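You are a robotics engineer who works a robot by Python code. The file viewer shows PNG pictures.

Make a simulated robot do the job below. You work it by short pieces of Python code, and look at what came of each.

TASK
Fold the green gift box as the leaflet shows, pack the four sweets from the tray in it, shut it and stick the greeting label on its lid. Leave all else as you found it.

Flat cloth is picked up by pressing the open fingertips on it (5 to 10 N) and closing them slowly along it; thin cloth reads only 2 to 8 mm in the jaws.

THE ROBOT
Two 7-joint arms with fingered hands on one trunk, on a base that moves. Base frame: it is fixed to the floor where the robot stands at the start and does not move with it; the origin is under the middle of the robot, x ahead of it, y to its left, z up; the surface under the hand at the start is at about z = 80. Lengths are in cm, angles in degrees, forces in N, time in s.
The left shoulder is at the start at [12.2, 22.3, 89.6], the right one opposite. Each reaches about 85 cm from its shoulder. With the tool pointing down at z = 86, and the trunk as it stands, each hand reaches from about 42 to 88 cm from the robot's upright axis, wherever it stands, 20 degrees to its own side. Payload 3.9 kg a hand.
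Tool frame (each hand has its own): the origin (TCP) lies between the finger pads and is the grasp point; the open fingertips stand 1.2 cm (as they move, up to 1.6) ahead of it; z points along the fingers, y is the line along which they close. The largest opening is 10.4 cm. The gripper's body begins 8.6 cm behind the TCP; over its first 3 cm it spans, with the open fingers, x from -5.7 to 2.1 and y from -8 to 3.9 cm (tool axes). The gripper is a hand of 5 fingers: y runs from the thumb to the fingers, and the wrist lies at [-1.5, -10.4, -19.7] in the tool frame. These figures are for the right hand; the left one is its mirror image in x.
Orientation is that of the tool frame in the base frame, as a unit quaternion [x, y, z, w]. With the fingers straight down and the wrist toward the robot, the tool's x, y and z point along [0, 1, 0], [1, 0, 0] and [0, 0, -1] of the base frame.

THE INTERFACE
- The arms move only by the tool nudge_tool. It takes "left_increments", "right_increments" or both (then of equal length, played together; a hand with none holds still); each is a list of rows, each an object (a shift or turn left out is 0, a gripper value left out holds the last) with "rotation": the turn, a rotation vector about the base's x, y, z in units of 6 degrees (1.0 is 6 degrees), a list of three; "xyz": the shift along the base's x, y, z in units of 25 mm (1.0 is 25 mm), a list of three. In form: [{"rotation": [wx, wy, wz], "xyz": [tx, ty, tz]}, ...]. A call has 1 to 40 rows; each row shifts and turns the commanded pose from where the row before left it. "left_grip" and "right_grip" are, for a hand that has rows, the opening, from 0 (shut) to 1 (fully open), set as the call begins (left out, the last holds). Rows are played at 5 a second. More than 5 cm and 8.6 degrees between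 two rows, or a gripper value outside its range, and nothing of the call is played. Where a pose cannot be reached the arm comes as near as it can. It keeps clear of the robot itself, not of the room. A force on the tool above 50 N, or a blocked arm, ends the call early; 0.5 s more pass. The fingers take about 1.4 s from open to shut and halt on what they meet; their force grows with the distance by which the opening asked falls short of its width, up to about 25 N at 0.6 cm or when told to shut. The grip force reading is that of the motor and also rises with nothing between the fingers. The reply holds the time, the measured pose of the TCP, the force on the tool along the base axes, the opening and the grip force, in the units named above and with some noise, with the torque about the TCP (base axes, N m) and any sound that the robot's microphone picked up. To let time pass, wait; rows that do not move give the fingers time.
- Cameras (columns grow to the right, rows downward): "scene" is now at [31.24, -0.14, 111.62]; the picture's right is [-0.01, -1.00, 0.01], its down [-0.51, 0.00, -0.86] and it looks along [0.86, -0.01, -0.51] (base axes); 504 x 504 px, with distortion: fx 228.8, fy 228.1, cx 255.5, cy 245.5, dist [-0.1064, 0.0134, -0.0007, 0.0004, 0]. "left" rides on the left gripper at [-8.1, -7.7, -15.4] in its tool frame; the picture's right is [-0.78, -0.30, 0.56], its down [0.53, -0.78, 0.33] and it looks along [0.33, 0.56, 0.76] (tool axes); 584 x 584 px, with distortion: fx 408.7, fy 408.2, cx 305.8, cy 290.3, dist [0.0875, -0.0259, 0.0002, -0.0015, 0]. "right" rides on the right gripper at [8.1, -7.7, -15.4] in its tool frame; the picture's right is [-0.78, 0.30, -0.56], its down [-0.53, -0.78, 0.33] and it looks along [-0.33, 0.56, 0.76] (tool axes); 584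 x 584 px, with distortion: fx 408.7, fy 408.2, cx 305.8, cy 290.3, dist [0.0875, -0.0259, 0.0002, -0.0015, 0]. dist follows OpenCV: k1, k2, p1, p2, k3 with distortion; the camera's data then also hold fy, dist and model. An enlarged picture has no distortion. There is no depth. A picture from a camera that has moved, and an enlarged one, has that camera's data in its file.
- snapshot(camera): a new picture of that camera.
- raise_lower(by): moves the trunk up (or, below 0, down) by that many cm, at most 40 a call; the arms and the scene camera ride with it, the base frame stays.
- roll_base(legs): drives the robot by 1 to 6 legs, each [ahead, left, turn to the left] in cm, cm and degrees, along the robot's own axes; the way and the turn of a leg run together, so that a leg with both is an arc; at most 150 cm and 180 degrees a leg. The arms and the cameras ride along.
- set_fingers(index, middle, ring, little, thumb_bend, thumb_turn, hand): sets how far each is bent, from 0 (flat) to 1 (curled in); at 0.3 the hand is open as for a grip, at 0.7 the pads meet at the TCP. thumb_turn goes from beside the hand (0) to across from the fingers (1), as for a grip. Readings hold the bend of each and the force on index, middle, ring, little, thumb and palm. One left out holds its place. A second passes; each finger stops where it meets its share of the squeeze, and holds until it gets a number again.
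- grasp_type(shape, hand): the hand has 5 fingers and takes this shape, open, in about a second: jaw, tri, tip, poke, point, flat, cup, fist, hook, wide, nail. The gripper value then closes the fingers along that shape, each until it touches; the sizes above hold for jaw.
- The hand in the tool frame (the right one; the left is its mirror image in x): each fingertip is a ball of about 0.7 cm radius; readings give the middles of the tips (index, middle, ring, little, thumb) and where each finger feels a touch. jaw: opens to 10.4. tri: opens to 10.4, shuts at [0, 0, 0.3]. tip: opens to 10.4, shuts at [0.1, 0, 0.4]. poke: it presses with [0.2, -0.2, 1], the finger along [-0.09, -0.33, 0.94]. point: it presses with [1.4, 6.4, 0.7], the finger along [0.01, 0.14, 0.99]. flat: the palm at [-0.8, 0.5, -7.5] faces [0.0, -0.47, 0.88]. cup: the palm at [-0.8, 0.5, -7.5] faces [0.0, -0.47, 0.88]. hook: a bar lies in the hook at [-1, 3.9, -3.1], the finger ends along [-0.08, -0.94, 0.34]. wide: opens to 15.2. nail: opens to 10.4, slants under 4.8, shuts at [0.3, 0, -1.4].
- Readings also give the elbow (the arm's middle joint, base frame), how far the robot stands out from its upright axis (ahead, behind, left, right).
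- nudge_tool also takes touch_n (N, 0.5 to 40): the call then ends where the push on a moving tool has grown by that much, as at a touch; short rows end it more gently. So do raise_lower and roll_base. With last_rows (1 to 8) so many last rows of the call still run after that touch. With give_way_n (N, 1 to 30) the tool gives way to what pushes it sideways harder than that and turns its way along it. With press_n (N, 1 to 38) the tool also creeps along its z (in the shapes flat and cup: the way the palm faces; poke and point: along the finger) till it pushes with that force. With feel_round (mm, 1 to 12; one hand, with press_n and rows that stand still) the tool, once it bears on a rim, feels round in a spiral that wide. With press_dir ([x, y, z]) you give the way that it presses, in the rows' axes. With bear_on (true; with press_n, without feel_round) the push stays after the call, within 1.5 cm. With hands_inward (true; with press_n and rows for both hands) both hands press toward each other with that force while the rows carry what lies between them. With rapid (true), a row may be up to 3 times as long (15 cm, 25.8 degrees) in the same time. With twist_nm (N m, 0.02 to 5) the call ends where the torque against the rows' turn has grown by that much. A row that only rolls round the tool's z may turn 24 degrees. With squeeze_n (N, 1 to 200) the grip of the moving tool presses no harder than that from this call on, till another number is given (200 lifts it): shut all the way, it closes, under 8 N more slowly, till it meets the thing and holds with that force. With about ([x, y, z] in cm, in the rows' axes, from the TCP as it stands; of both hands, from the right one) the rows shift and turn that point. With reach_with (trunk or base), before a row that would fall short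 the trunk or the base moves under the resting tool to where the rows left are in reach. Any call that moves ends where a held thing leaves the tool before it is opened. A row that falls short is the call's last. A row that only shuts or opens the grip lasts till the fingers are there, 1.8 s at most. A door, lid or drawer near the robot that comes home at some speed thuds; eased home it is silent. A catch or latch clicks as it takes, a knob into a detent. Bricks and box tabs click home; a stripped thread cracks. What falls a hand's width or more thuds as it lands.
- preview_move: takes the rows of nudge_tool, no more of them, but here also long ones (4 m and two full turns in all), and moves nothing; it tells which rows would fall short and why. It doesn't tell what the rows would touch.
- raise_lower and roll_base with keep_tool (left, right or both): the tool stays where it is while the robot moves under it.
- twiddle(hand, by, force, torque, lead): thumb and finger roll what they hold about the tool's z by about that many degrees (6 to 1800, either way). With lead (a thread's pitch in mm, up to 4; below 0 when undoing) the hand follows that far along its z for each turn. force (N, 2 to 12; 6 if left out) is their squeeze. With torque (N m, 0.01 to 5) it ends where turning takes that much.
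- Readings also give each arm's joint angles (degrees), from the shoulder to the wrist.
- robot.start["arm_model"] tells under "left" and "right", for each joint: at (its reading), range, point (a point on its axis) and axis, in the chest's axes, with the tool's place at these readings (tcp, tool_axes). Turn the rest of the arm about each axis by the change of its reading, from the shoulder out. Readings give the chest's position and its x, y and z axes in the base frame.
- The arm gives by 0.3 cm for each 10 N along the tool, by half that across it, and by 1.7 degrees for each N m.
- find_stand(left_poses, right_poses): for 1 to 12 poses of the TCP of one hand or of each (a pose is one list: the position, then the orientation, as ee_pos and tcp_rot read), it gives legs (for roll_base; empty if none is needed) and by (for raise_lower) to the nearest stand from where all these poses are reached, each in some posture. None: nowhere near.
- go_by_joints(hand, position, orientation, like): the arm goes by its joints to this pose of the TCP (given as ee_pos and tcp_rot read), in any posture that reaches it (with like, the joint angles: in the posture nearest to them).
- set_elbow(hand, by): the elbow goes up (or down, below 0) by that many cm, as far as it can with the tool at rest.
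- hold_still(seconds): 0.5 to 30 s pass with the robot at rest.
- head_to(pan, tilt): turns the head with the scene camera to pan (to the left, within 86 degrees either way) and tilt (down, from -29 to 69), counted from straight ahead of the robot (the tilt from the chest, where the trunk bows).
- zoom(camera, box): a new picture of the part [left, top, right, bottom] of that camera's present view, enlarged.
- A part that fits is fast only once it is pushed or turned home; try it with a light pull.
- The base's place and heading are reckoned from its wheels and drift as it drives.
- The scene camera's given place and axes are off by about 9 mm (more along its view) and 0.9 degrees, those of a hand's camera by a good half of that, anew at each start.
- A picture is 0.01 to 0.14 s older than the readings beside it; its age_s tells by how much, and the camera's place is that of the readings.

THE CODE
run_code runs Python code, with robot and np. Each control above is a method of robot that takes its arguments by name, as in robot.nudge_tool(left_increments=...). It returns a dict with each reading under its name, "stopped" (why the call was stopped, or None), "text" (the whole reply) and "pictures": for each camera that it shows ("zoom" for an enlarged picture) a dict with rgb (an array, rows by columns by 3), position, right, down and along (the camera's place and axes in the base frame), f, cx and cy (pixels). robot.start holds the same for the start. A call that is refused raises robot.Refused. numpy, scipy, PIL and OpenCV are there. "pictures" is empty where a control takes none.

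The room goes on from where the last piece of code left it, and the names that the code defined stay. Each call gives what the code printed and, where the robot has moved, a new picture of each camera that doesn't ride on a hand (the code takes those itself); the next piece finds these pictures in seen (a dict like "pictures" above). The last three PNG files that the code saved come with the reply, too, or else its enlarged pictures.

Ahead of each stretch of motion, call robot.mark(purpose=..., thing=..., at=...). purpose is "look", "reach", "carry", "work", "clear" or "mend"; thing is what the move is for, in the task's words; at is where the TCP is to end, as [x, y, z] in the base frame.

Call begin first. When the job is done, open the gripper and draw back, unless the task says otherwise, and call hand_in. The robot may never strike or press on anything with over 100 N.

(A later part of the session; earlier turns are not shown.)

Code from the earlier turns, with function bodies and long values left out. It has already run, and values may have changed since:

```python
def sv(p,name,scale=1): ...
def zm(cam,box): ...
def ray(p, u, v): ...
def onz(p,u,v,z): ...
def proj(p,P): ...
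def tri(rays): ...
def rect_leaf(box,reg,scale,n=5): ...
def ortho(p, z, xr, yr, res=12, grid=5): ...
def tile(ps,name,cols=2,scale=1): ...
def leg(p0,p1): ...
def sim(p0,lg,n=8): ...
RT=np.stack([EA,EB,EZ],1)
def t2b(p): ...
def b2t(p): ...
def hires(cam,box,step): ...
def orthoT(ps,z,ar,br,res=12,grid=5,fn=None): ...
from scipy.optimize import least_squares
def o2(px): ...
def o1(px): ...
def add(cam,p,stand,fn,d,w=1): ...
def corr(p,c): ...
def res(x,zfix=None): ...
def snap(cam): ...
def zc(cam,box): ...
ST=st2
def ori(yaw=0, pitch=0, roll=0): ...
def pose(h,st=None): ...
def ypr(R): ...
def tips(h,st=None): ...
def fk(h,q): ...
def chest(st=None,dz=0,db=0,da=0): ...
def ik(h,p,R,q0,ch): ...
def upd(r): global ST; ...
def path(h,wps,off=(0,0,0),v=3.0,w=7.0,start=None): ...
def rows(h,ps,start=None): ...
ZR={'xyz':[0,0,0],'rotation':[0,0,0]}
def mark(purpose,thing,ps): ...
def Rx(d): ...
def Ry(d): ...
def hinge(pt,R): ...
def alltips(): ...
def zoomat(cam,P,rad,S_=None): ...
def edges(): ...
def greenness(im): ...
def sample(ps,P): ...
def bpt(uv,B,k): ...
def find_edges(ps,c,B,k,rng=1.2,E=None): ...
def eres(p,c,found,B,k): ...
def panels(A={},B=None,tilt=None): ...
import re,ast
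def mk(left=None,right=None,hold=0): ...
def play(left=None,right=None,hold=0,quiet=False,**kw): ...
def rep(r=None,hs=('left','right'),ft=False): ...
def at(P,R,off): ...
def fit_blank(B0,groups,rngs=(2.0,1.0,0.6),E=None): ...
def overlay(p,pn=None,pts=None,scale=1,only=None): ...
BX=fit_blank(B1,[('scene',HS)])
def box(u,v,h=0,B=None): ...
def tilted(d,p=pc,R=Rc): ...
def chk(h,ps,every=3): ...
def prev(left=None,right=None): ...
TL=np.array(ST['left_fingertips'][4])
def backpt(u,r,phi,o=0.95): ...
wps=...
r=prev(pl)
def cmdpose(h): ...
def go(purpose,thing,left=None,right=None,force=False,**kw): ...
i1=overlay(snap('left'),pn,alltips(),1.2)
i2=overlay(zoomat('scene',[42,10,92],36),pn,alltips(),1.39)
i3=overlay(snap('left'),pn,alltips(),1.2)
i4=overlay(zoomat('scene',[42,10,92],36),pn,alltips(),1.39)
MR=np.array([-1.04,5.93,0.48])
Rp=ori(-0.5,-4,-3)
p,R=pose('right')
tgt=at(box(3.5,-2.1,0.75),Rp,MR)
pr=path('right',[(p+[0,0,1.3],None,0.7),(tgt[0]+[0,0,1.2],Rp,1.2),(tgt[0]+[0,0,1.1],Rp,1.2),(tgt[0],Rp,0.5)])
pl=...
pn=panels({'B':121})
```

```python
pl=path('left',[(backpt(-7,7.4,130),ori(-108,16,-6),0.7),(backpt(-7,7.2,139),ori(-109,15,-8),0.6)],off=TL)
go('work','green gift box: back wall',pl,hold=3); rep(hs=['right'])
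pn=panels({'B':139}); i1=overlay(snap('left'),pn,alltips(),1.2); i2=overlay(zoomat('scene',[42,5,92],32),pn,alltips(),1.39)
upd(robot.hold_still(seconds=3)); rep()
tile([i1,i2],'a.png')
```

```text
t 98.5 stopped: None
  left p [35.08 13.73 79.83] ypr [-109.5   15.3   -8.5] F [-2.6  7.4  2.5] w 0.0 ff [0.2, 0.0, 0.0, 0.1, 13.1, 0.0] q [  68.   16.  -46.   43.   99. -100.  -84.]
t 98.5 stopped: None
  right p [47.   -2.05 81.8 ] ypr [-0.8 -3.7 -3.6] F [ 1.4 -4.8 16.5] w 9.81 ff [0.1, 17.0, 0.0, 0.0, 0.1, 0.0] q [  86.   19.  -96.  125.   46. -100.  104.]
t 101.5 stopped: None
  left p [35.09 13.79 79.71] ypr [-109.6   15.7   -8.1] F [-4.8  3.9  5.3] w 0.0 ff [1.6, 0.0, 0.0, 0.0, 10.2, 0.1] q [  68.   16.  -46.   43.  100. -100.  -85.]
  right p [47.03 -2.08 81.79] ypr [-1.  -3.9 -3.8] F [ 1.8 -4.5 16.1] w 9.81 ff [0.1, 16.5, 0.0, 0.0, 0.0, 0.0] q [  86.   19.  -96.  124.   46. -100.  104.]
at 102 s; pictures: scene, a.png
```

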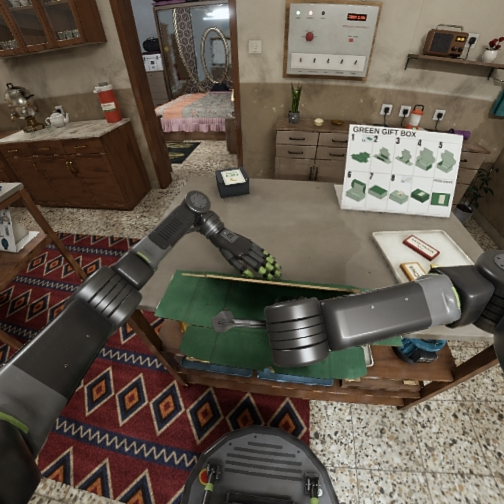

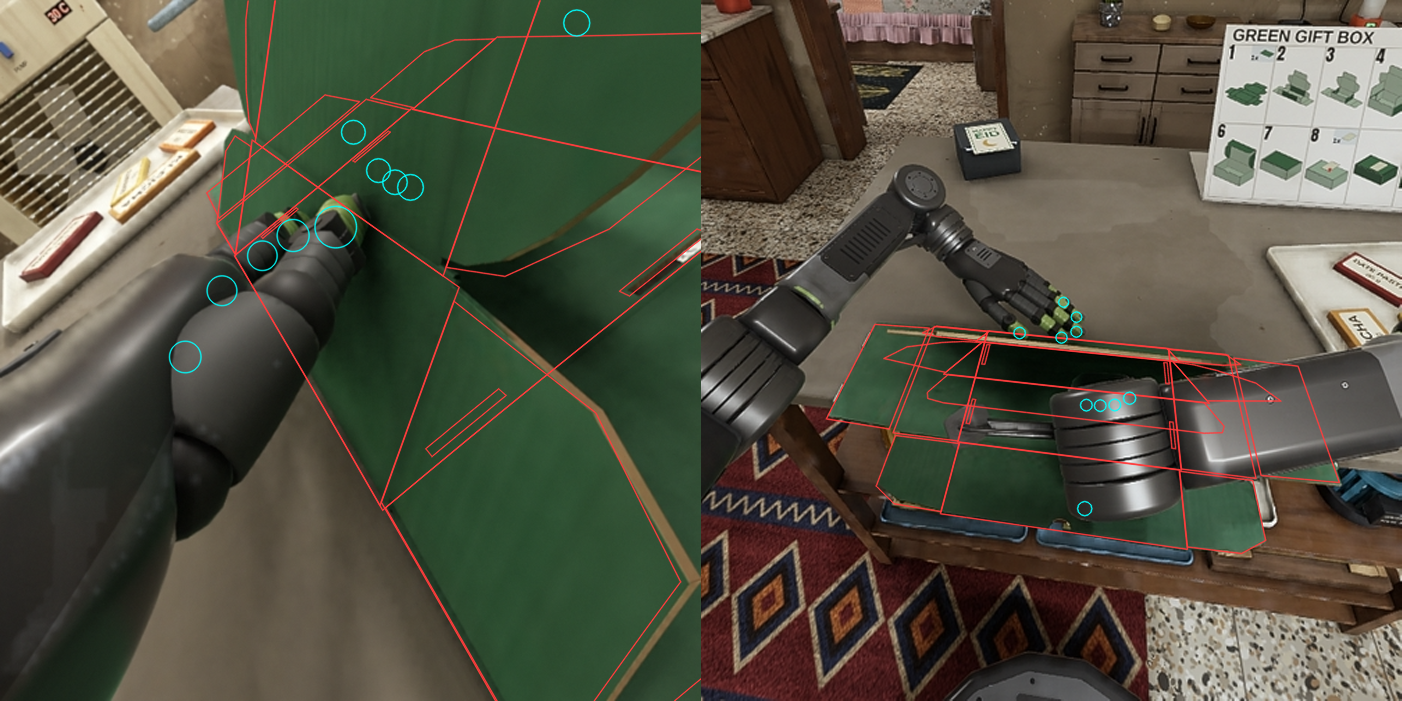

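```python
pl=path('left',[(backpt(-7.5,7.6,118),ori(-105,16,-5),1.2),(backpt(-10,8,92),ori(-95,18,-2),1.6),(backpt(-17,8,68),ori(-82,18,0),2.2),(box(-27,11,8),ori(-72,18,0),2.8)],off=TL)
go('clear','green gift box: back wall',pl,hold=3)
pn=panels({'B':85}); tile([overlay(snap('left'),pn,alltips(),1.3),overlay(zoomat('scene',[42,10,92],32),pn,alltips(),1.5)],'a.png')
```

```text
t 105.1 stopped: None
  left p [13.1  20.36 82.49] ypr [-71.2  17.2   0.2] F [ 0.9  0.2 -0.3] w 9.6 ff [0.0, 0.1, 0.0, 0.0, 0.0, 0.0] q [ 63.  39. -32.  46. 100. -85. -80.]
at 105 s; pictures: scene, a.png
```

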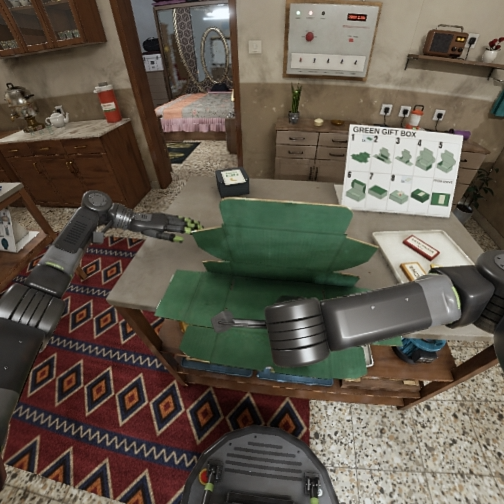

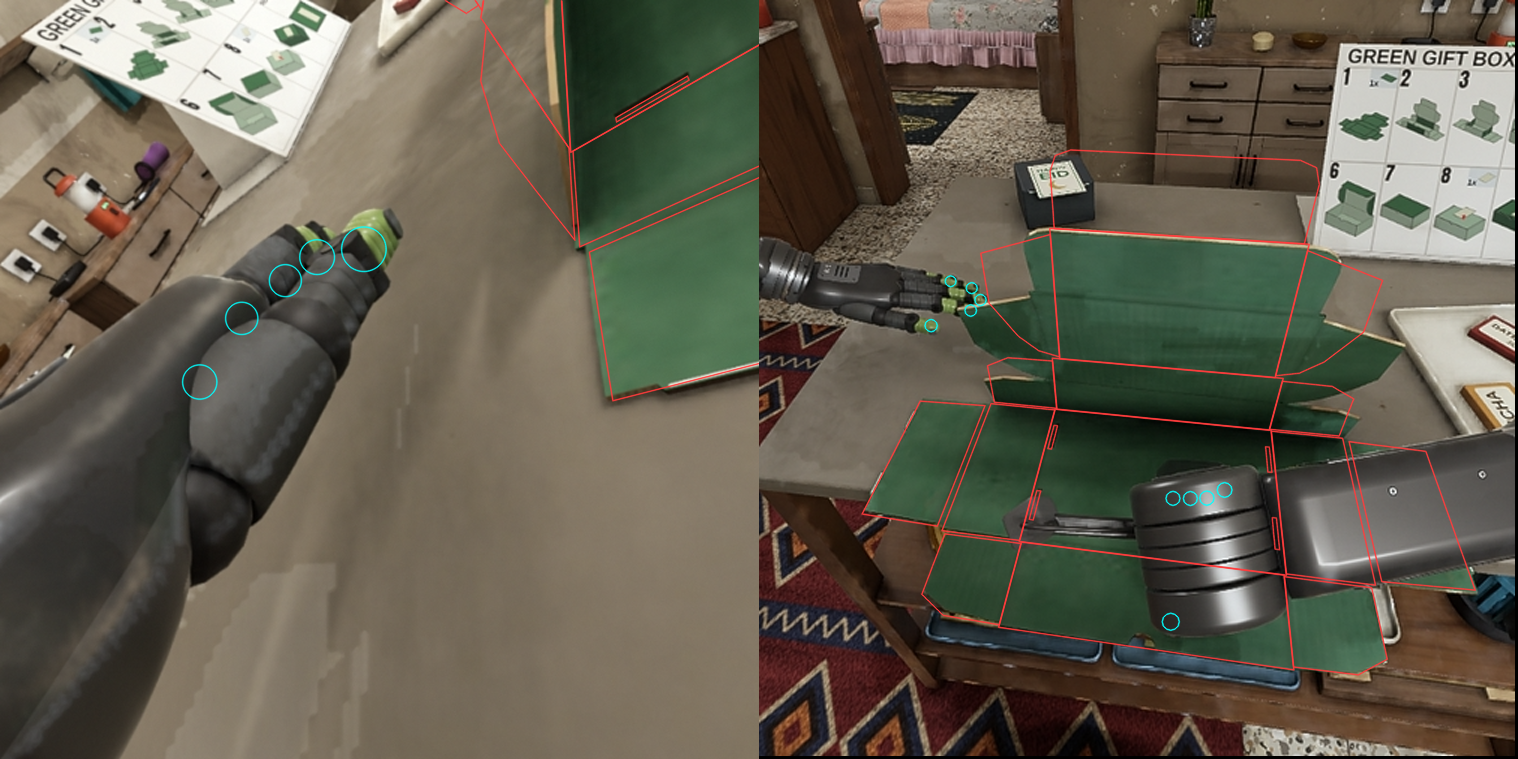

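```python
ANG={}
def fitang(keys,picks,init=None,fitB=False,A0=None):
    # picks: (pic,scale,xoff,yoff,panel,vertex,(px,py))
    A0=dict(ANG if A0 is None else A0)
    def mkA(x):
        A=dict(A0); A.update(dict(zip(keys,x))); return A
    def f(x):
        pn=panels(mkA(x),x[len(keys):] if fitB else None); o=[]
        for p,sc,xo,yo,n,i,px in picks:
            o+=list((proj(p,t2b(pn[n][i]))+0.5)*sc-0.5+[xo,yo]-np.array(px))
        return np.array(o)
    x0=list(init or [A0.get(k,0) for k in keys])+(list(BX) if fitB else [])
    s=least_squares(f,x0,loss='soft_l1',f_scale=3); print(dict(zip(keys,s.x.round(1))),s.x[len(keys):],'res',np.abs(s.fun).max().round(1)); return mkA(s.x)
p=zoomat('scene',[42,10,92],32)
ANG=fitang(['B','lid'],[(p,1.5,759,0,'dL',4,(957,307)),(p,1.5,759,0,'dR',4,(1403,345)),(p,1.5,759,0,'lid',3,(1030,297)),(p,1.5,759,0,'lid',2,(1325,321)),(p,1.5,759,0,'eLB',2,(989,380)),(p,1.5,759,0,'eRB',2,(1359,417))],[105,0])
upd(robot.hold_still(seconds=4))
pn=panels(ANG); tile([overlay(snap('left'),pn,alltips(),1.3),overlay(zoomat('scene',[42,10,92],32),pn,alltips(),1.5)],'a.png')
```

```text
{'B': np.float64(105.7), 'lid': np.float64(2.0)} [] res 7.4
at 109 s; pictures: scene, a.png
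```

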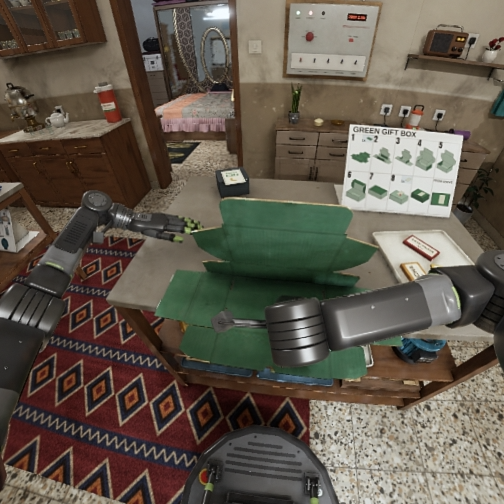

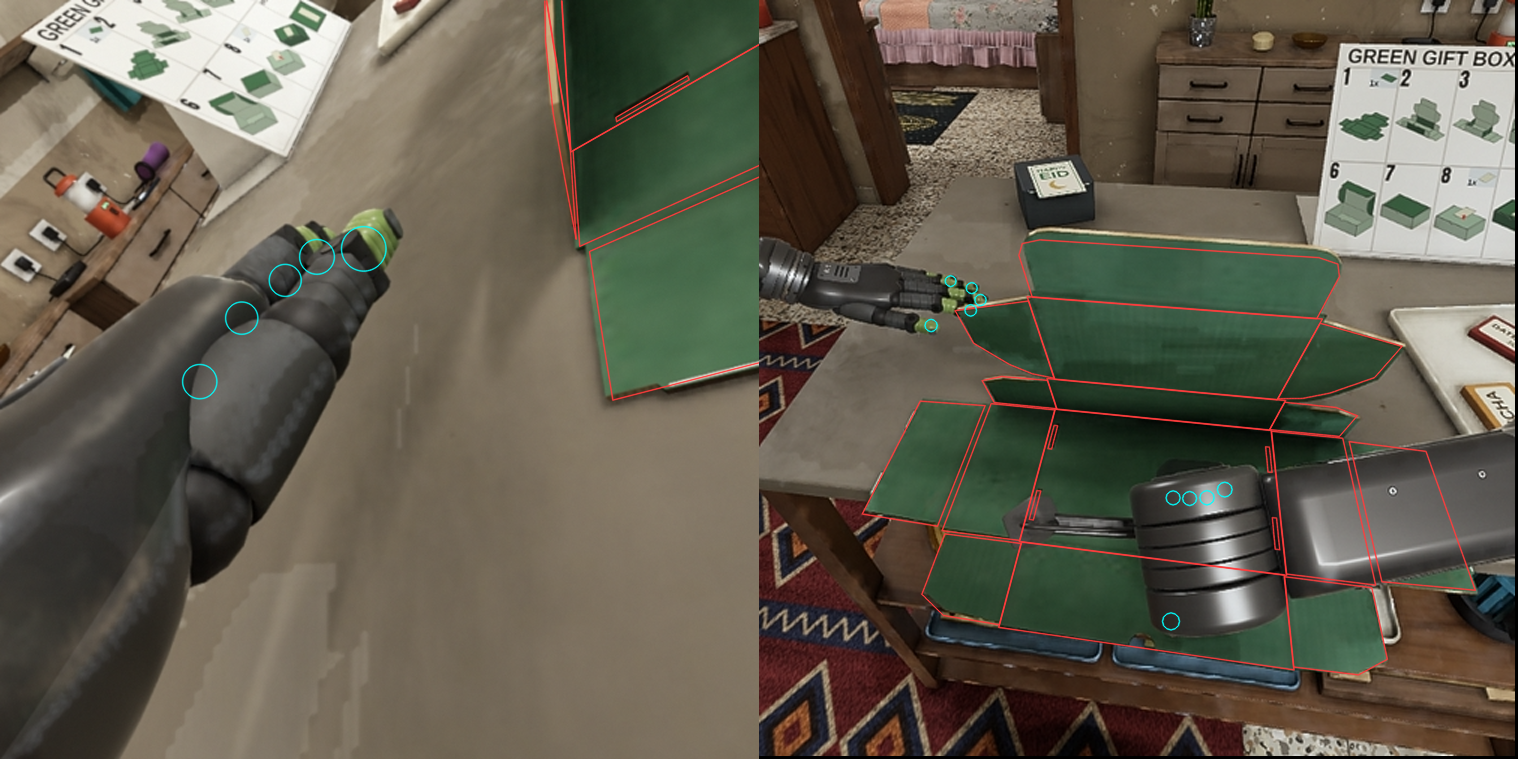

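```python
GL=np.array([3.3,9.79,-2.49])
Rb=ori(-55,12,0)
pl=path('left',[(box(-26,3,10.5),ori(-62,14,0),3.0),(box(-15,0.5,11),Rb,3.0),(backpt(-6,11,112,-0.8),Rb,2.5),(backpt(-6,11,95,-0.8),Rb,1.5),(backpt(-6,11,76,-0.8),ori(-55,8,0),1.5),(backpt(-6,11,58,-0.8),ori(-55,4,0),1.2)],off=GL)
chk('left',pl,4)
go('mend','green gift box: back wall',pl,hold=3); rep(hs=['left'],ft=True)
pn=panels({'B':58}); i1=overlay(snap('left'),pn,alltips(),1.2); i2=overlay(zoomat('scene',[42,10,90],32),pn,alltips(),1.39)
tile([i1,i2],'a.png')
```

```text
0 [ 56.  45. -31.  61. 103. -81. -72.] 0.0 elb [  0. -17.  95.] wr [-2. 13. 99.]
   4 [ 29.  70. -21.  99. 113. -64. -56.] 0.0 elb [ -7. -30.  99.] wr [ -2.  -0. 102.]
   8 [ 23.  77. -21. 124.  97. -48. -25.] 0.0 elb [ -9. -32. 102.] wr [  8.  -7. 104.]
   12 [ 36.  56. -32. 129.  70. -62.  -2.] 0.0 elb [ -3. -25.  93.] wr [ 18.  -6. 103.]
   16 [ 44.  48. -37. 122.  68. -65.  -2.] 0.0 elb [ -0. -21.  92.] wr [ 21.  -2. 104.]
   20 [ 54.  42. -41. 110.  70. -72.  -5.] 0.0 elb [  2. -16.  93.] wr [ 22.   3. 106.]
   22 [ 58.  40. -44. 104.  71. -74.  -7.] 0.0 elb [  3. -15.  94.] wr [ 22.   6. 106.]
t 115.2 stopped: None
  left p [32.84 11.12 86.87] ypr [-55.5   4.3  -0.6] F [-0.9  0.1  0.2] w 9.6 ff [0.1, 0.0, 0.5, 0.0, 0.1, 0.1] q [ 55.  39. -41. 104.  70. -74.  -9.]
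t 115.2 stopped: None
  left p [32.84 11.12 86.87] ypr [-55.5   4.3  -0.6] F [-0.9  0.1  0.2] w 9.6 ff [0.1, 0.0, 0.5, 0.0, 0.1, 0.1] q [ 55.  39. -41. 104.  70. -74.  -9.]
   tips [[41.22, 15.51, 90.19], [40.84, 17.91, 89.59], [38.88, 19.24, 89.95], [35.61, 19.52, 90.66], [39.49, 10.93, 92.02]] [0.0, 0.0, 0.0, 0.03, 0.32, 0.0]
at 115 s; pictures: scene, a.png
```

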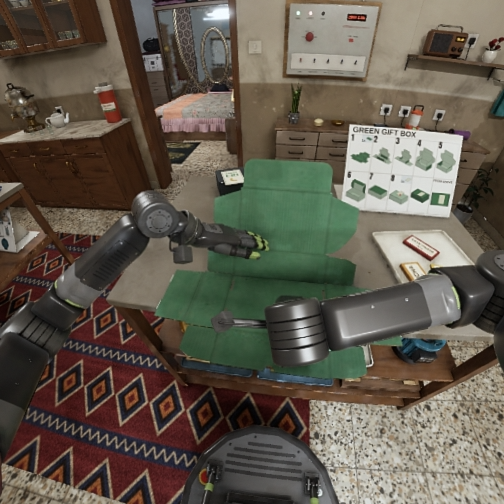

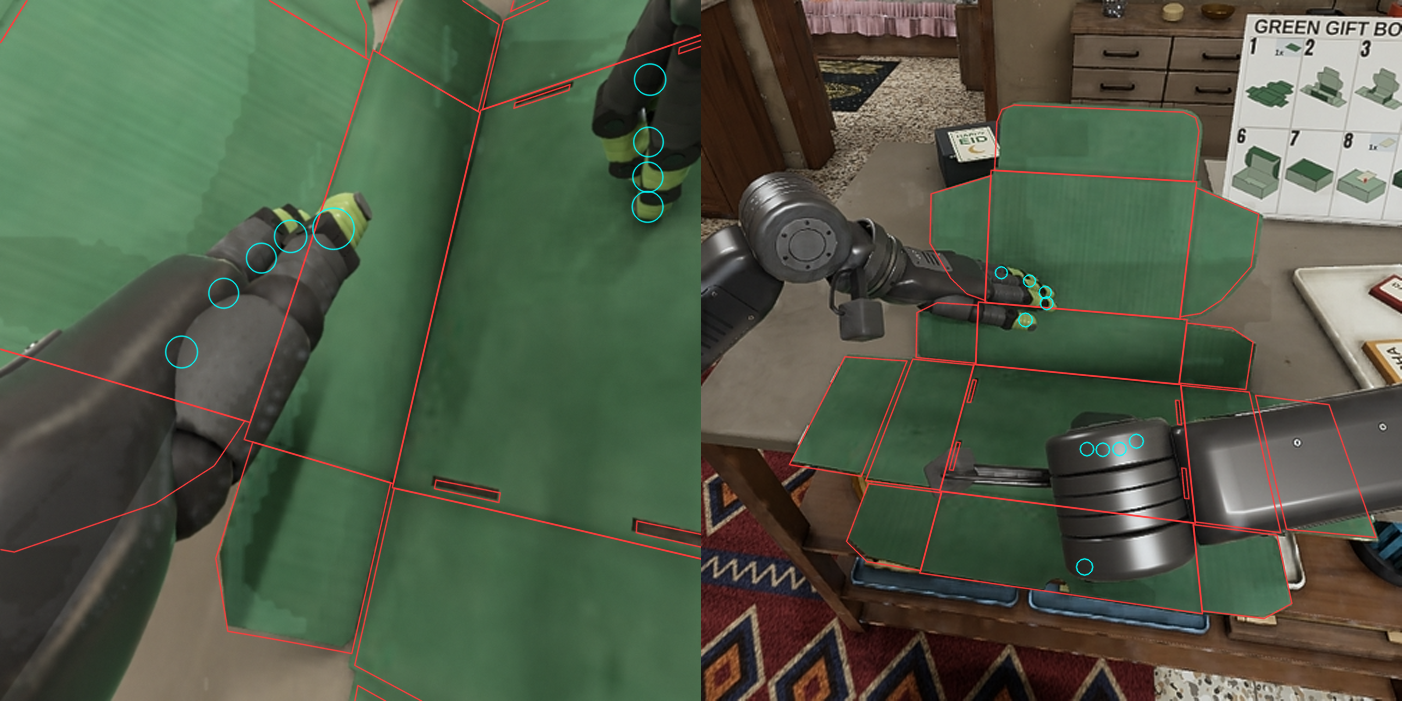

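```python
pl=path('left',[(backpt(-7,11,80,-0.8),ori(-55,8,0),1.6),(backpt(-11,11,108,-0.8),ori(-57,10,0),2.0),(box(-20,1,10),ori(-62,12,0),2.8)],off=GL)
go('clear','green gift box: back wall',pl,hold=3)
pn=panels({'B':85}); i1=overlay(snap('left'),pn,alltips(),1.3); p=zoomat('scene',[42,10,92],32); i2=overlay(p,pn,alltips(),1.5)
tile([i1,i2],'a.png')
```

```text
t 119.0 stopped: None
  left p [18.32 -0.04 85.73] ypr [-61.7  11.8  -0.2] F [-0.1 -0.7  0.5] w 9.6 ff [0.0, 0.0, 0.0, 0.0, 0.0, 0.0] q [ 18.  76. -17. 118. 106. -52. -41.]
at 119 s; pictures: scene, a.png
```

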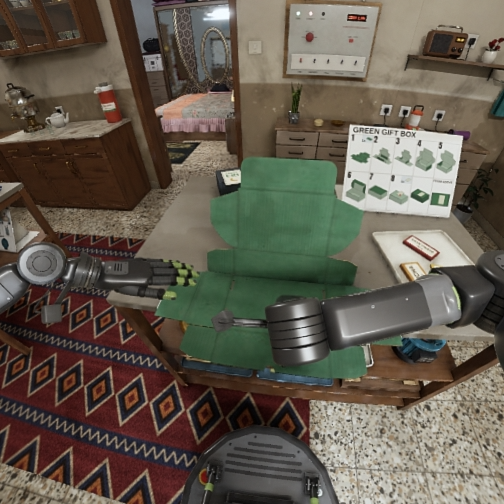

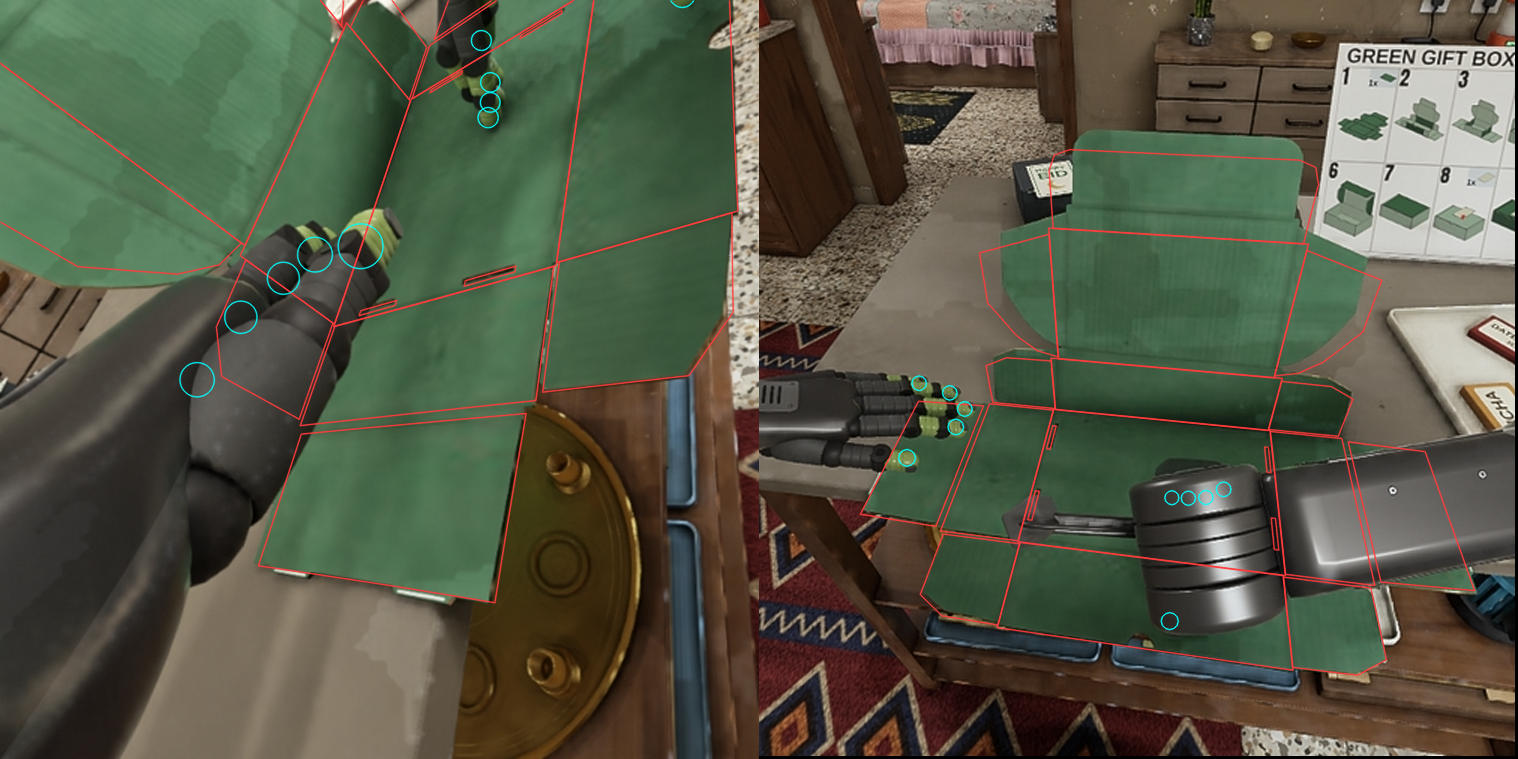

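```python
ANG=fitang(['B','lid'],[(p,1.5,759,0,'dL',4,(1001,230)),(p,1.5,759,0,'dR',4,(1368,257)),(p,1.5,759,0,'lid',3,(1068,208)),(p,1.5,759,0,'lid',2,(1302,224)),(p,1.5,759,0,'eLB',2,(990,357)),(p,1.5,759,0,'eRB',2,(1351,392))],[70,0])
pl=path('left',[(box(-26,2,8.5),ori(-66,15,0),3.0),(box(-25,13.3,6.3),ori(-72,18,0),3.0),(backpt(-15,8,58),ori(-76,19,0),2.8),(backpt(-8.5,8.2,74),ori(-88,20,0),2.0),(backpt(-7,8,100),ori(-101,19,-2),1.3),(backpt(-7,7.8,120),ori(-107,17,-5),1.0)],off=TL)
go('mend','green gift box: back wall',pl,hold=2)
for i in range(3):
    upd(robot.hold_still(seconds=1.2)); print(ST['t'],ST['left_finger forces'],np.array(ST['left_force'])@RT)
i1=overlay(snap('left'),panels({'B':120}),alltips(),1.3)
pl=path('left',[(backpt(-9,8,95),ori(-98,18,-2),1.4),(backpt(-16,8,72),ori(-84,18,0),2.2),(box(-26,11.5,7.5),ori(-72,18,0),2.8)],off=TL)
go('clear','green gift box: back wall',pl,hold=1)
pn=panels({'B':90}); p=zoomat('scene',[42,10,92],32); i2=overlay(p,pn,alltips(),1.5)
tile([i1,i2],'a.png')
```

```text
{'B': np.float64(71.7), 'lid': np.float64(-3.4)} [] res 6.3
t 124.5 stopped: None
  left p [35.19 15.58 81.25] ypr [-107.   17.   -5.] F [0.7 2.1 0.4] w 9.6 ff [0.1, 0.0, 0.0, 0.1, 2.4, 0.0] q [ 69.  16. -44.  42.  99. -98. -86.]
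125.7 [0.0, 0.0, 0.1, 0.0, 1.8, 0.1] [0.4  1.97 1.1 ]
126.9 [0.0, 0.0, 0.0, 0.0, 1.7, 0.1] [-0.99  1.39  0.  ]
128.1 [0.1, 0.1, 0.0, 0.0, 1.3, 0.0] [-0.18  0.68  0.8 ]
t 130.9 stopped: None
  left p [13.95 20.34 81.63] ypr [-71.7  18.    0.4] F [-0.7 -0.1 -0.4] w 9.6 ff [0.0, 0.0, 0.0, 0.0, 0.0, 0.0] q [ 62.  38. -31.  46. 100. -84. -80.]
at 131 s; pictures: scene, a.png
```

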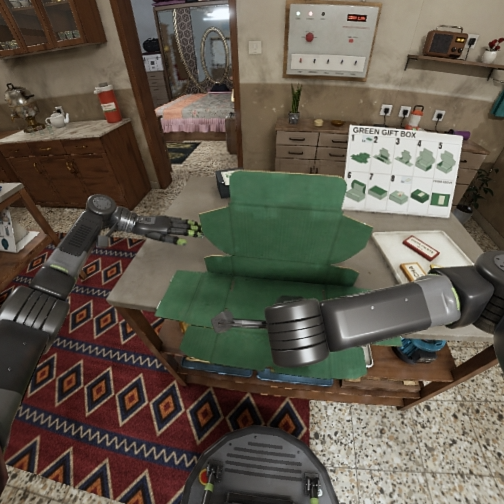

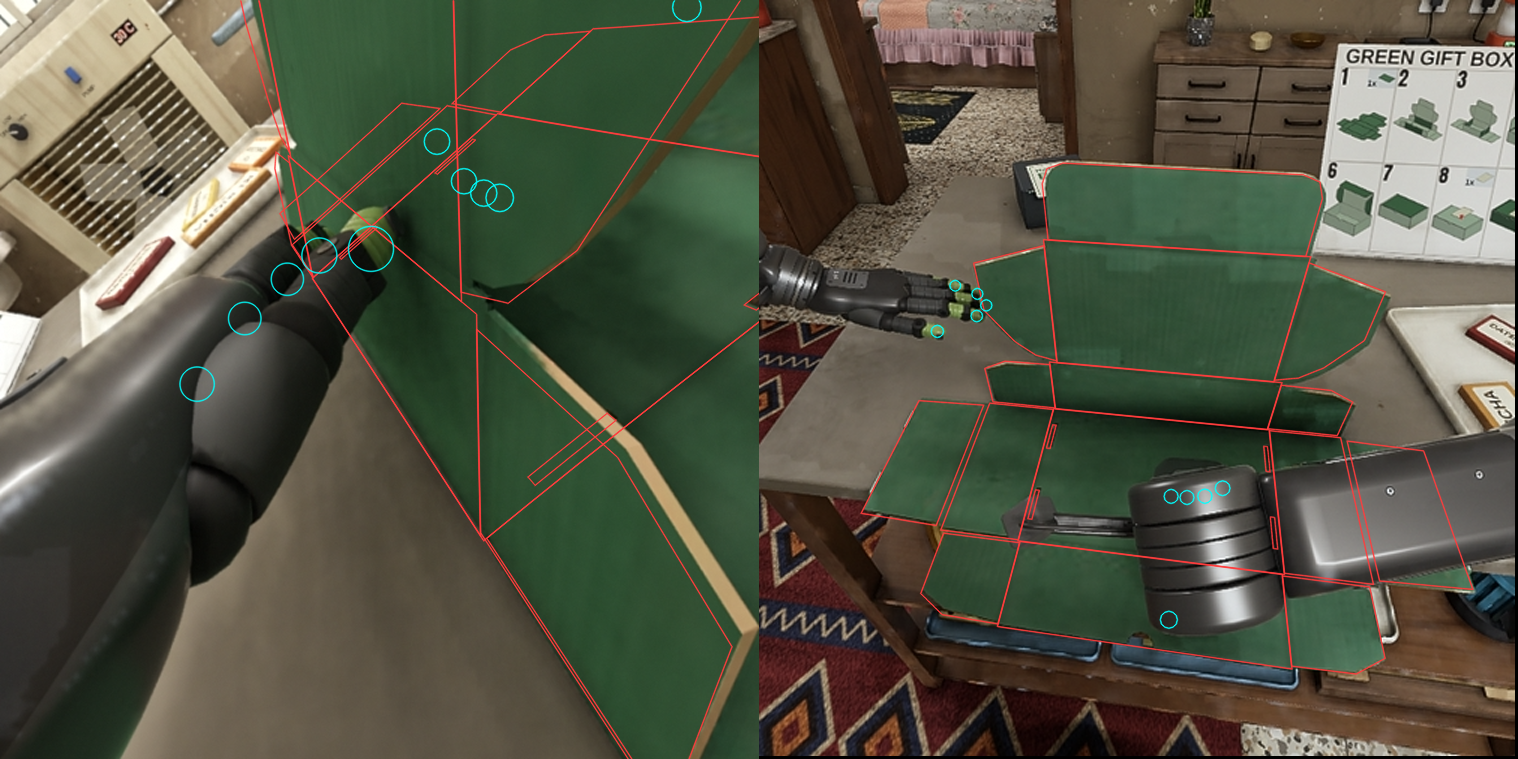

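```python
ANG={'B':90}
KL=np.array([5.47,7.35,-3.36])
p,R=pose('right'); Rp=ori(83,0,0); pin=box(3.5,1.0,1.1)
pr=path('right',[(p+[0,0,1.6],None,0.8),(pin+[0,-1.5,1.6],ori(40,0,0),1.5),(pin+[0,0,1.3],Rp,1.5),(pin,Rp,0.5)])
pl=path('left',[(box(-27,-2,8),ori(-70,18,0),3.6),(box(-27,-18,3),ori(-72,20,0),3.6),(box(-23,-19,-3.2),ori(-72,22,0),2.8),(box(-7,-14,-3.0),ori(-72,22,0),3.2)],off=KL)
chk('left',pl,4); chk('right',pr,6)
go('reach','green gift box: front wall',pl,pr,right_grip=0.45)
upd(robot.nudge_tool(right_increments=[ZR]*6,press_n=20,bear_on=True)); rep(ft=True)
pn=panels(ANG); tile([overlay(snap('left'),pn,alltips(),1.3),overlay(zoomat('scene',[40,0,85],32),pn,alltips(),1.5)],'a.png')
```

```text
0 [ 54.  44. -30.  60. 104. -81. -75.] 0.0 elb [  1. -17.  95.] wr [-2. 13. 97.]
   4 [ 22.  64. -15.  96. 114. -69. -65.] 0.0 elb [ -6. -30.  95.] wr [-2. -0. 98.]
   8 [  37.   99.  -65.  117.  155.  -41. -102.] 0.01 elb [ -9. -37. 112.] wr [ -2. -13.  96.]
   12 [  65.  105. -110.  123.  158.  -37. -122.] 0.0 elb [ -9. -42. 112.] wr [ -1. -23.  90.]
   16 [  95.   91. -147.  127.  164.  -19. -129.] 0.5 elb [-10. -36. 107.] wr [  7. -22.  86.]
   20 [  67.   70. -118.  131.  142.    4.  -99.] 0.0 elb [ -7. -26. 102.] wr [ 17. -19.  86.]
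   0 [  95.   18. -102.  125.   52.  -95.  109.] 0.0 elb [ 76.  -4. 109.] wr [ 47. -11. 103.]
   6 [  95.   34. -102.  119.   50.  -60.   65.] 0.0 elb [ 84.  -7. 109.] wr [ 55.  -4. 103.]
   12 [ 87.  37. -91. 104.  84. -49.  -4.] 0.0 elb [ 86.  -9. 105.] wr [ 59.   4. 102.]
   17 [ 82.  35. -87.  97.  94. -52. -26.] 0.0 elb [ 85.  -8. 103.] wr [ 59.   7. 101.]
t 136.4 stopped: None
  left p [ 34.08 -14.97  71.4 ] ypr [-72.3  21.8  -0.5] F [ 0.  -0.9 -0.6] w 9.6 ff [0.1, 0.0, 0.1, 0.0, 0.1, 0.0] q [-20.  37.  -9. 130.  75. -55. -57.]
  right p [48.29  6.89 81.57] ypr [83.4 -2.3  0.1] F [-0.9 -0.1  0.8] w 4.66 ff [0.4, 0.2, 0.0, 0.0, 0.0, 0.0] q [ 89.  34. -96.  97.  98. -49. -25.]
t 138.2 stopped: None
  left p [ 34.29 -15.02  71.26] ypr [-72.4  21.8  -0.4] F [-0.5 -0.1  0.6] w 9.6 ff [0.0, 0.0, 0.0, 0.0, 0.1, 0.0] q [-20.  37.  -9. 130.  75. -55. -57.]
   tips [[42.23, -13.69, 77.24], [42.68, -11.24, 76.98], [41.04, -9.4, 77.12], [37.78, -8.15, 77.03], [38.9, -17.72, 77.85]] [0.0, 0.0, 0.0, 0.02, 0.7, 0.0]
  right p [48.23  7.02 81.5 ] ypr [83.4 -0.6 -0. ] F [ 2.6 -2.8 21.1] w 4.58 ff [17.9, 2.7, 0.0, 0.0, 0.1, 0.1] q [ 88.  34. -95.  96.  99. -48. -27.]
   tips [[45.25, 6.7, 81.02], [45.38, 8.48, 81.07], [45.46, 10.06, 81.43], [45.37, 11.61, 82.64], [51.41, 6.63, 81.26]] [0.53, 0.53, 0.52, 0.52, 0.52, 1.0]
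at 138 s; pictures: scene, a.png
```

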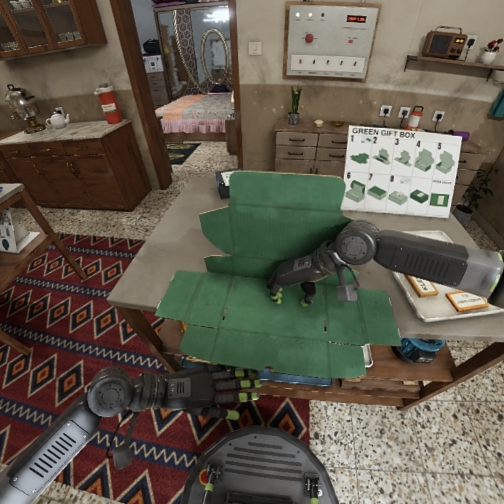

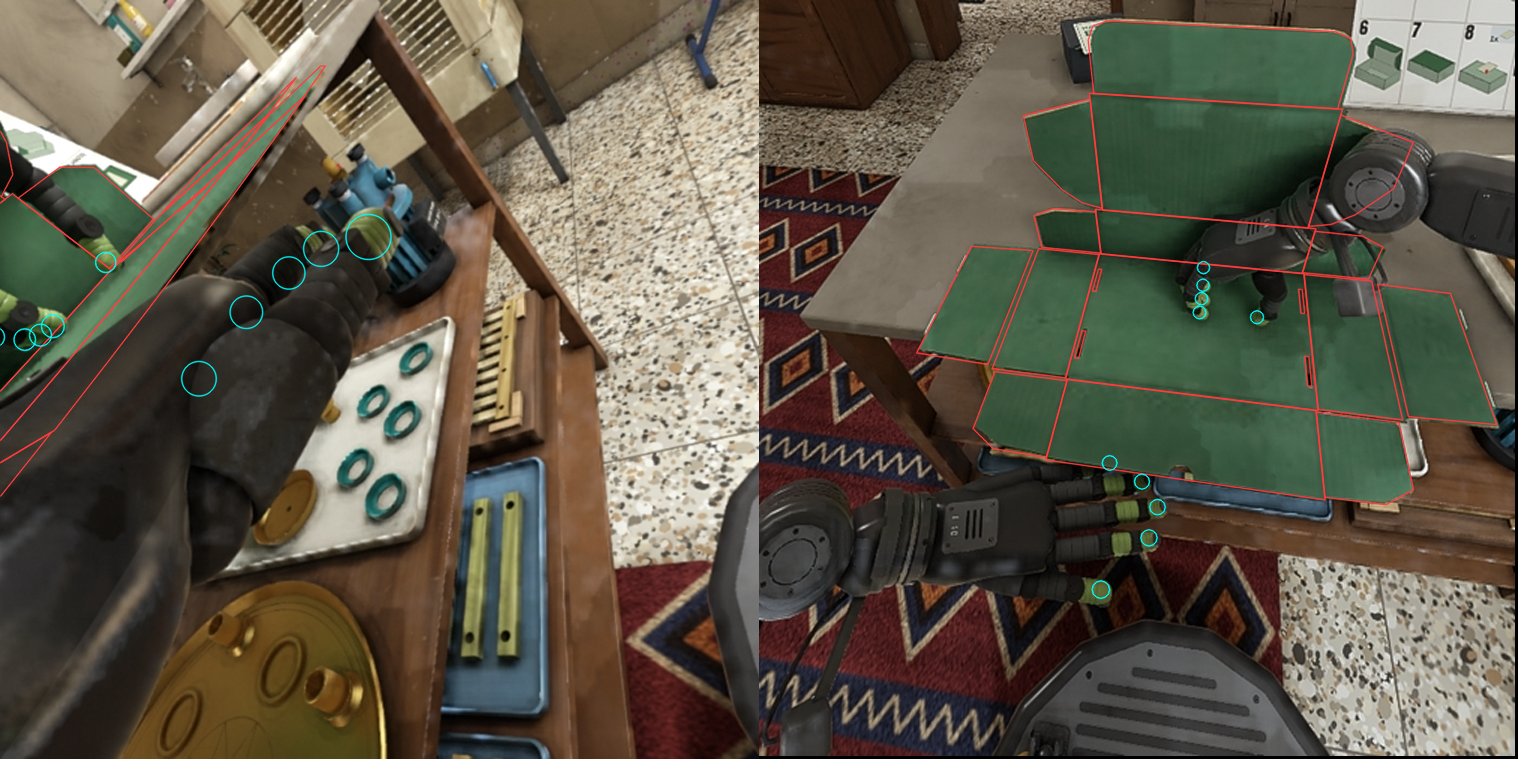

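```python
def frontpt(u,r,phi,o=0.95):
    f=np.radians(phi); return box(u,-8.14-r*np.cos(f)-o*np.sin(f),r*np.sin(f)-o*np.cos(f))
wps=[(frontpt(-7,r,f),ori(yw,pt,0),1.3) for r,f,yw,pt in [(5.3,0,-72,22),(5.5,20,-72,22),(5.7,45,-72,20),(5.9,70,-72,17),(6,95,-72,13),(6,120,-72,10)]]
pl=path('left',wps,off=KL)
go('work','green gift box: front wall',pl,hold=2); rep(hs=['right'])
pn=panels({'B':90,'F':120}); tile([overlay(snap('left'),pn,alltips(),1.3),overlay(zoomat('scene',[40,0,85],24),pn,alltips(),1.5)],'a.png')
```

```text
t 141.9 stopped: None
  left p [33.   -7.35 81.72] ypr [-72.6  10.3   0.7] F [ 0.7 -3.1  2.6] w 9.6 ff [0.0, 0.0, 0.1, 2.8, 0.0, 0.1] q [ 14.  41. -15. 135.  71. -78. -26.]
t 141.9 stopped: None
  right p [48.11  7.27 81.35] ypr [83.4 -0.6 -0.5] F [ 0.2  1.2 21.5] w 4.79 ff [14.1, 5.9, 0.0, 0.0, 0.6, 0.1] q [ 88.  34. -95.  97.  98. -48. -27.]
at 142 s; pictures: scene, a.png
```

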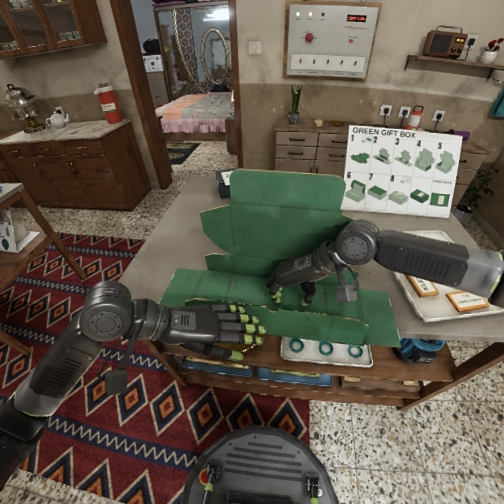

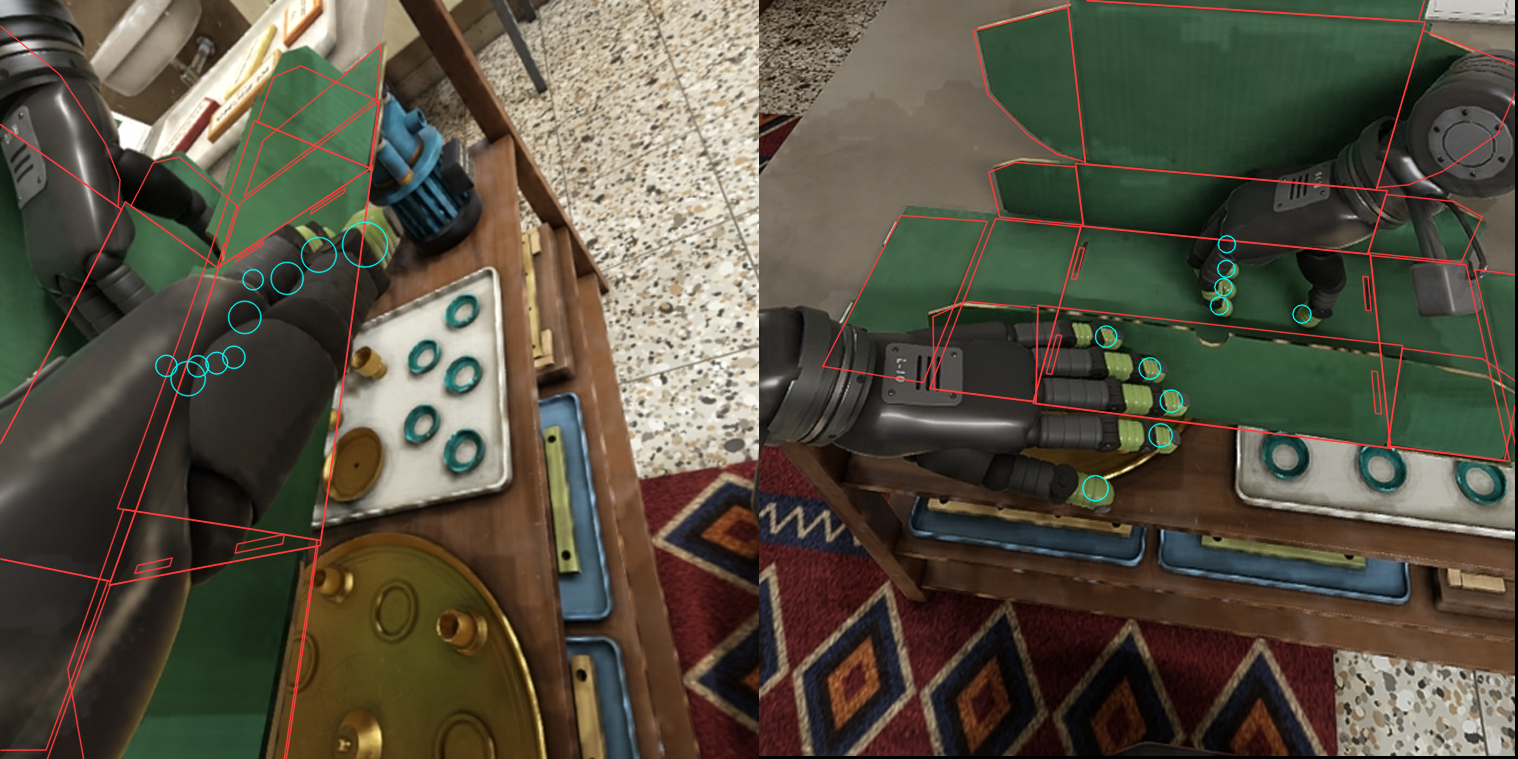

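```python
pl=path('left',[(frontpt(-7,6,124),ori(-72,10,0),0.5)],off=KL)
go('work','green gift box: front wall',pl,quiet=True)
upd(robot.hold_still(seconds=2.8)); print(ST['left_finger forces'])
pl=path('left',[(frontpt(-8,6,90),ori(-72,10,0),1.5),(frontpt(-12,6.5,62),ori(-78,8,0),2.2),(box(-23,-10.8,6),ori(-86,4,0),2.8)],off=KL)
go('reach','green gift box: ears',pl,quiet=True)
upd(robot.set_fingers(hand='left',index=0.0,middle=0.95,ring=0.95,little=0.95,thumb_bend=0.8,thumb_turn=0.6)); rep(ft=True); print(ST['left_fingertips'])
BX[2]-=0.8
pn=panels({'B':90,'F':90}); p=zoomat('scene',[38,0,85],28); tile([overlay(snap('left'),pn,alltips(),1.3),overlay(p,pn,alltips(),1.5)],'a.png')
```

```text
[0.0, 0.0, 0.0, 2.9, 0.0, 0.0]
t 150.3 stopped: None
  left p [ 15.05 -10.52  82.46] ypr [-85.4   4.1   0. ] F [-0.6 -0.2  0.9] w 7.86 ff [0.0, 0.0, 0.0, 0.0, 0.0, 0.0] q [ -8.  61.  17. 122. 102. -86. -61.]
   tips [[24.51, -10.94, 85.72], [20.57, -8.87, 81.83], [19.52, -6.82, 82.41], [18.65, -4.2, 84.3], [17.44, -17.02, 85.99]] [0.0, 0.3, 0.37, 0.43, 0.83, 0.25]
  right p [48.05  7.3  81.37] ypr [83.2 -0.5 -0.3] F [ 0.6  1.9 19.9] w 4.7 ff [15.3, 4.8, 0.1, 0.0, 0.0, 0.1] q [ 88.  34. -95.  97.  98. -48. -27.]
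   tips [[44.96, 7.01, 80.95], [45.11, 8.77, 80.92], [45.29, 10.35, 81.32], [45.21, 11.89, 82.54], [51.22, 6.91, 81.13]] [0.52, 0.52, 0.52, 0.52, 0.53, 1.0]
[[-1.17, 9.61, -2.59], [1.2, 5.58, 1.03], [3.33, 4.74, 0.39], [6.02, 4.22, -1.54], [-6.66, 2.11, -3.39]]
at 150 s; pictures: scene, a.png
```

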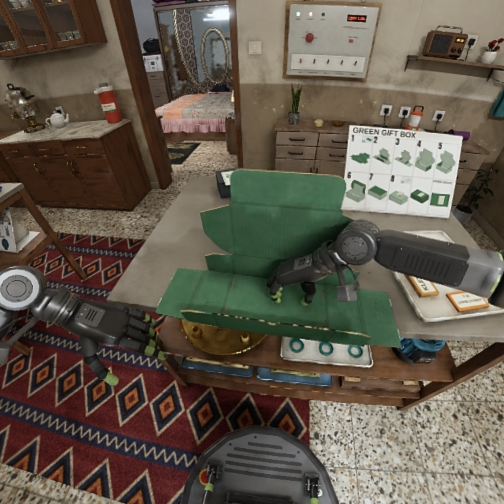

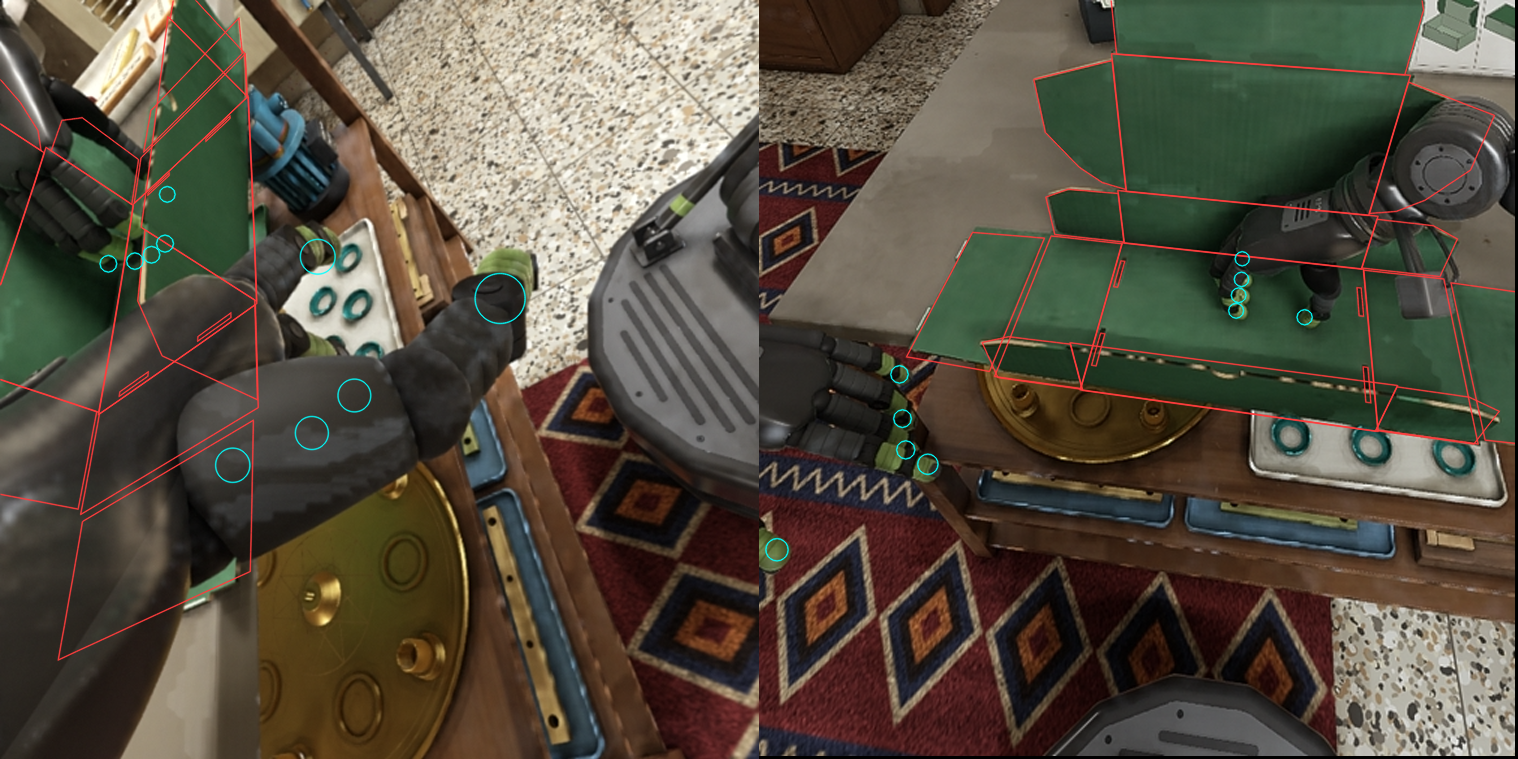

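```python
upd(robot.hold_still(seconds=1.5)); rep(hs=['left'],ft=True); print(ST['left_fingertips'])
def wing_edges():
    E=[]
    for sx in (-1,1):
        def e(a,b,n): E.append((np.array([sx*a[0],a[1]]),np.array([sx*b[0],b[1]]),np.array([sx*n[0],n[1]])/np.hypot(*n)))
        e((28.01,-2),(28.01,2),(1,0)); e((21,7.47),(27.5,7.24),(0.03,1)); e((22,-7.44),(27.5,-7.24),(0.03,-1))
    return E
HS=hires('scene',[150,255,410,360],90)
BX=fit_blank(BX,[('scene',HS)],(1.0,0.6),wing_edges())
ANG={'B':90,'F':85}
pn=panels(ANG); p=zoomat('scene',[33,0,85],24); tile([overlay(snap('left'),pn,alltips(),1.3),overlay(p,pn,alltips(),1.5)],'a.png')
```

```text
t 151.8 stopped: None
  left p [ 15.03 -10.5   82.5 ] ypr [-85.4   4.1   0. ] F [-0.1  0.8  0.4] w 7.98 ff [0.1, 0.0, 0.0, 0.0, 0.0, 0.1] q [ -8.  61.  16. 122. 102. -86. -61.]
   tips [[24.5, -10.91, 85.76], [13.48, -9.5, 83.24], [13.13, -8.29, 84.19], [13.35, -6.56, 84.95], [16.82, -16.18, 85.0]] [0.0, 0.78, 0.81, 0.8, 0.84, 0.23]
[[-1.17, 9.61, -2.59], [1.12, -1.41, -0.84], [2.35, -1.59, -1.81], [4.06, -1.18, -2.54], [-5.81, 1.5, -2.4]]
fit [44.82  6.28 -2.37] [32] 0.01
at 152 s; pictures: scene, a.png
```

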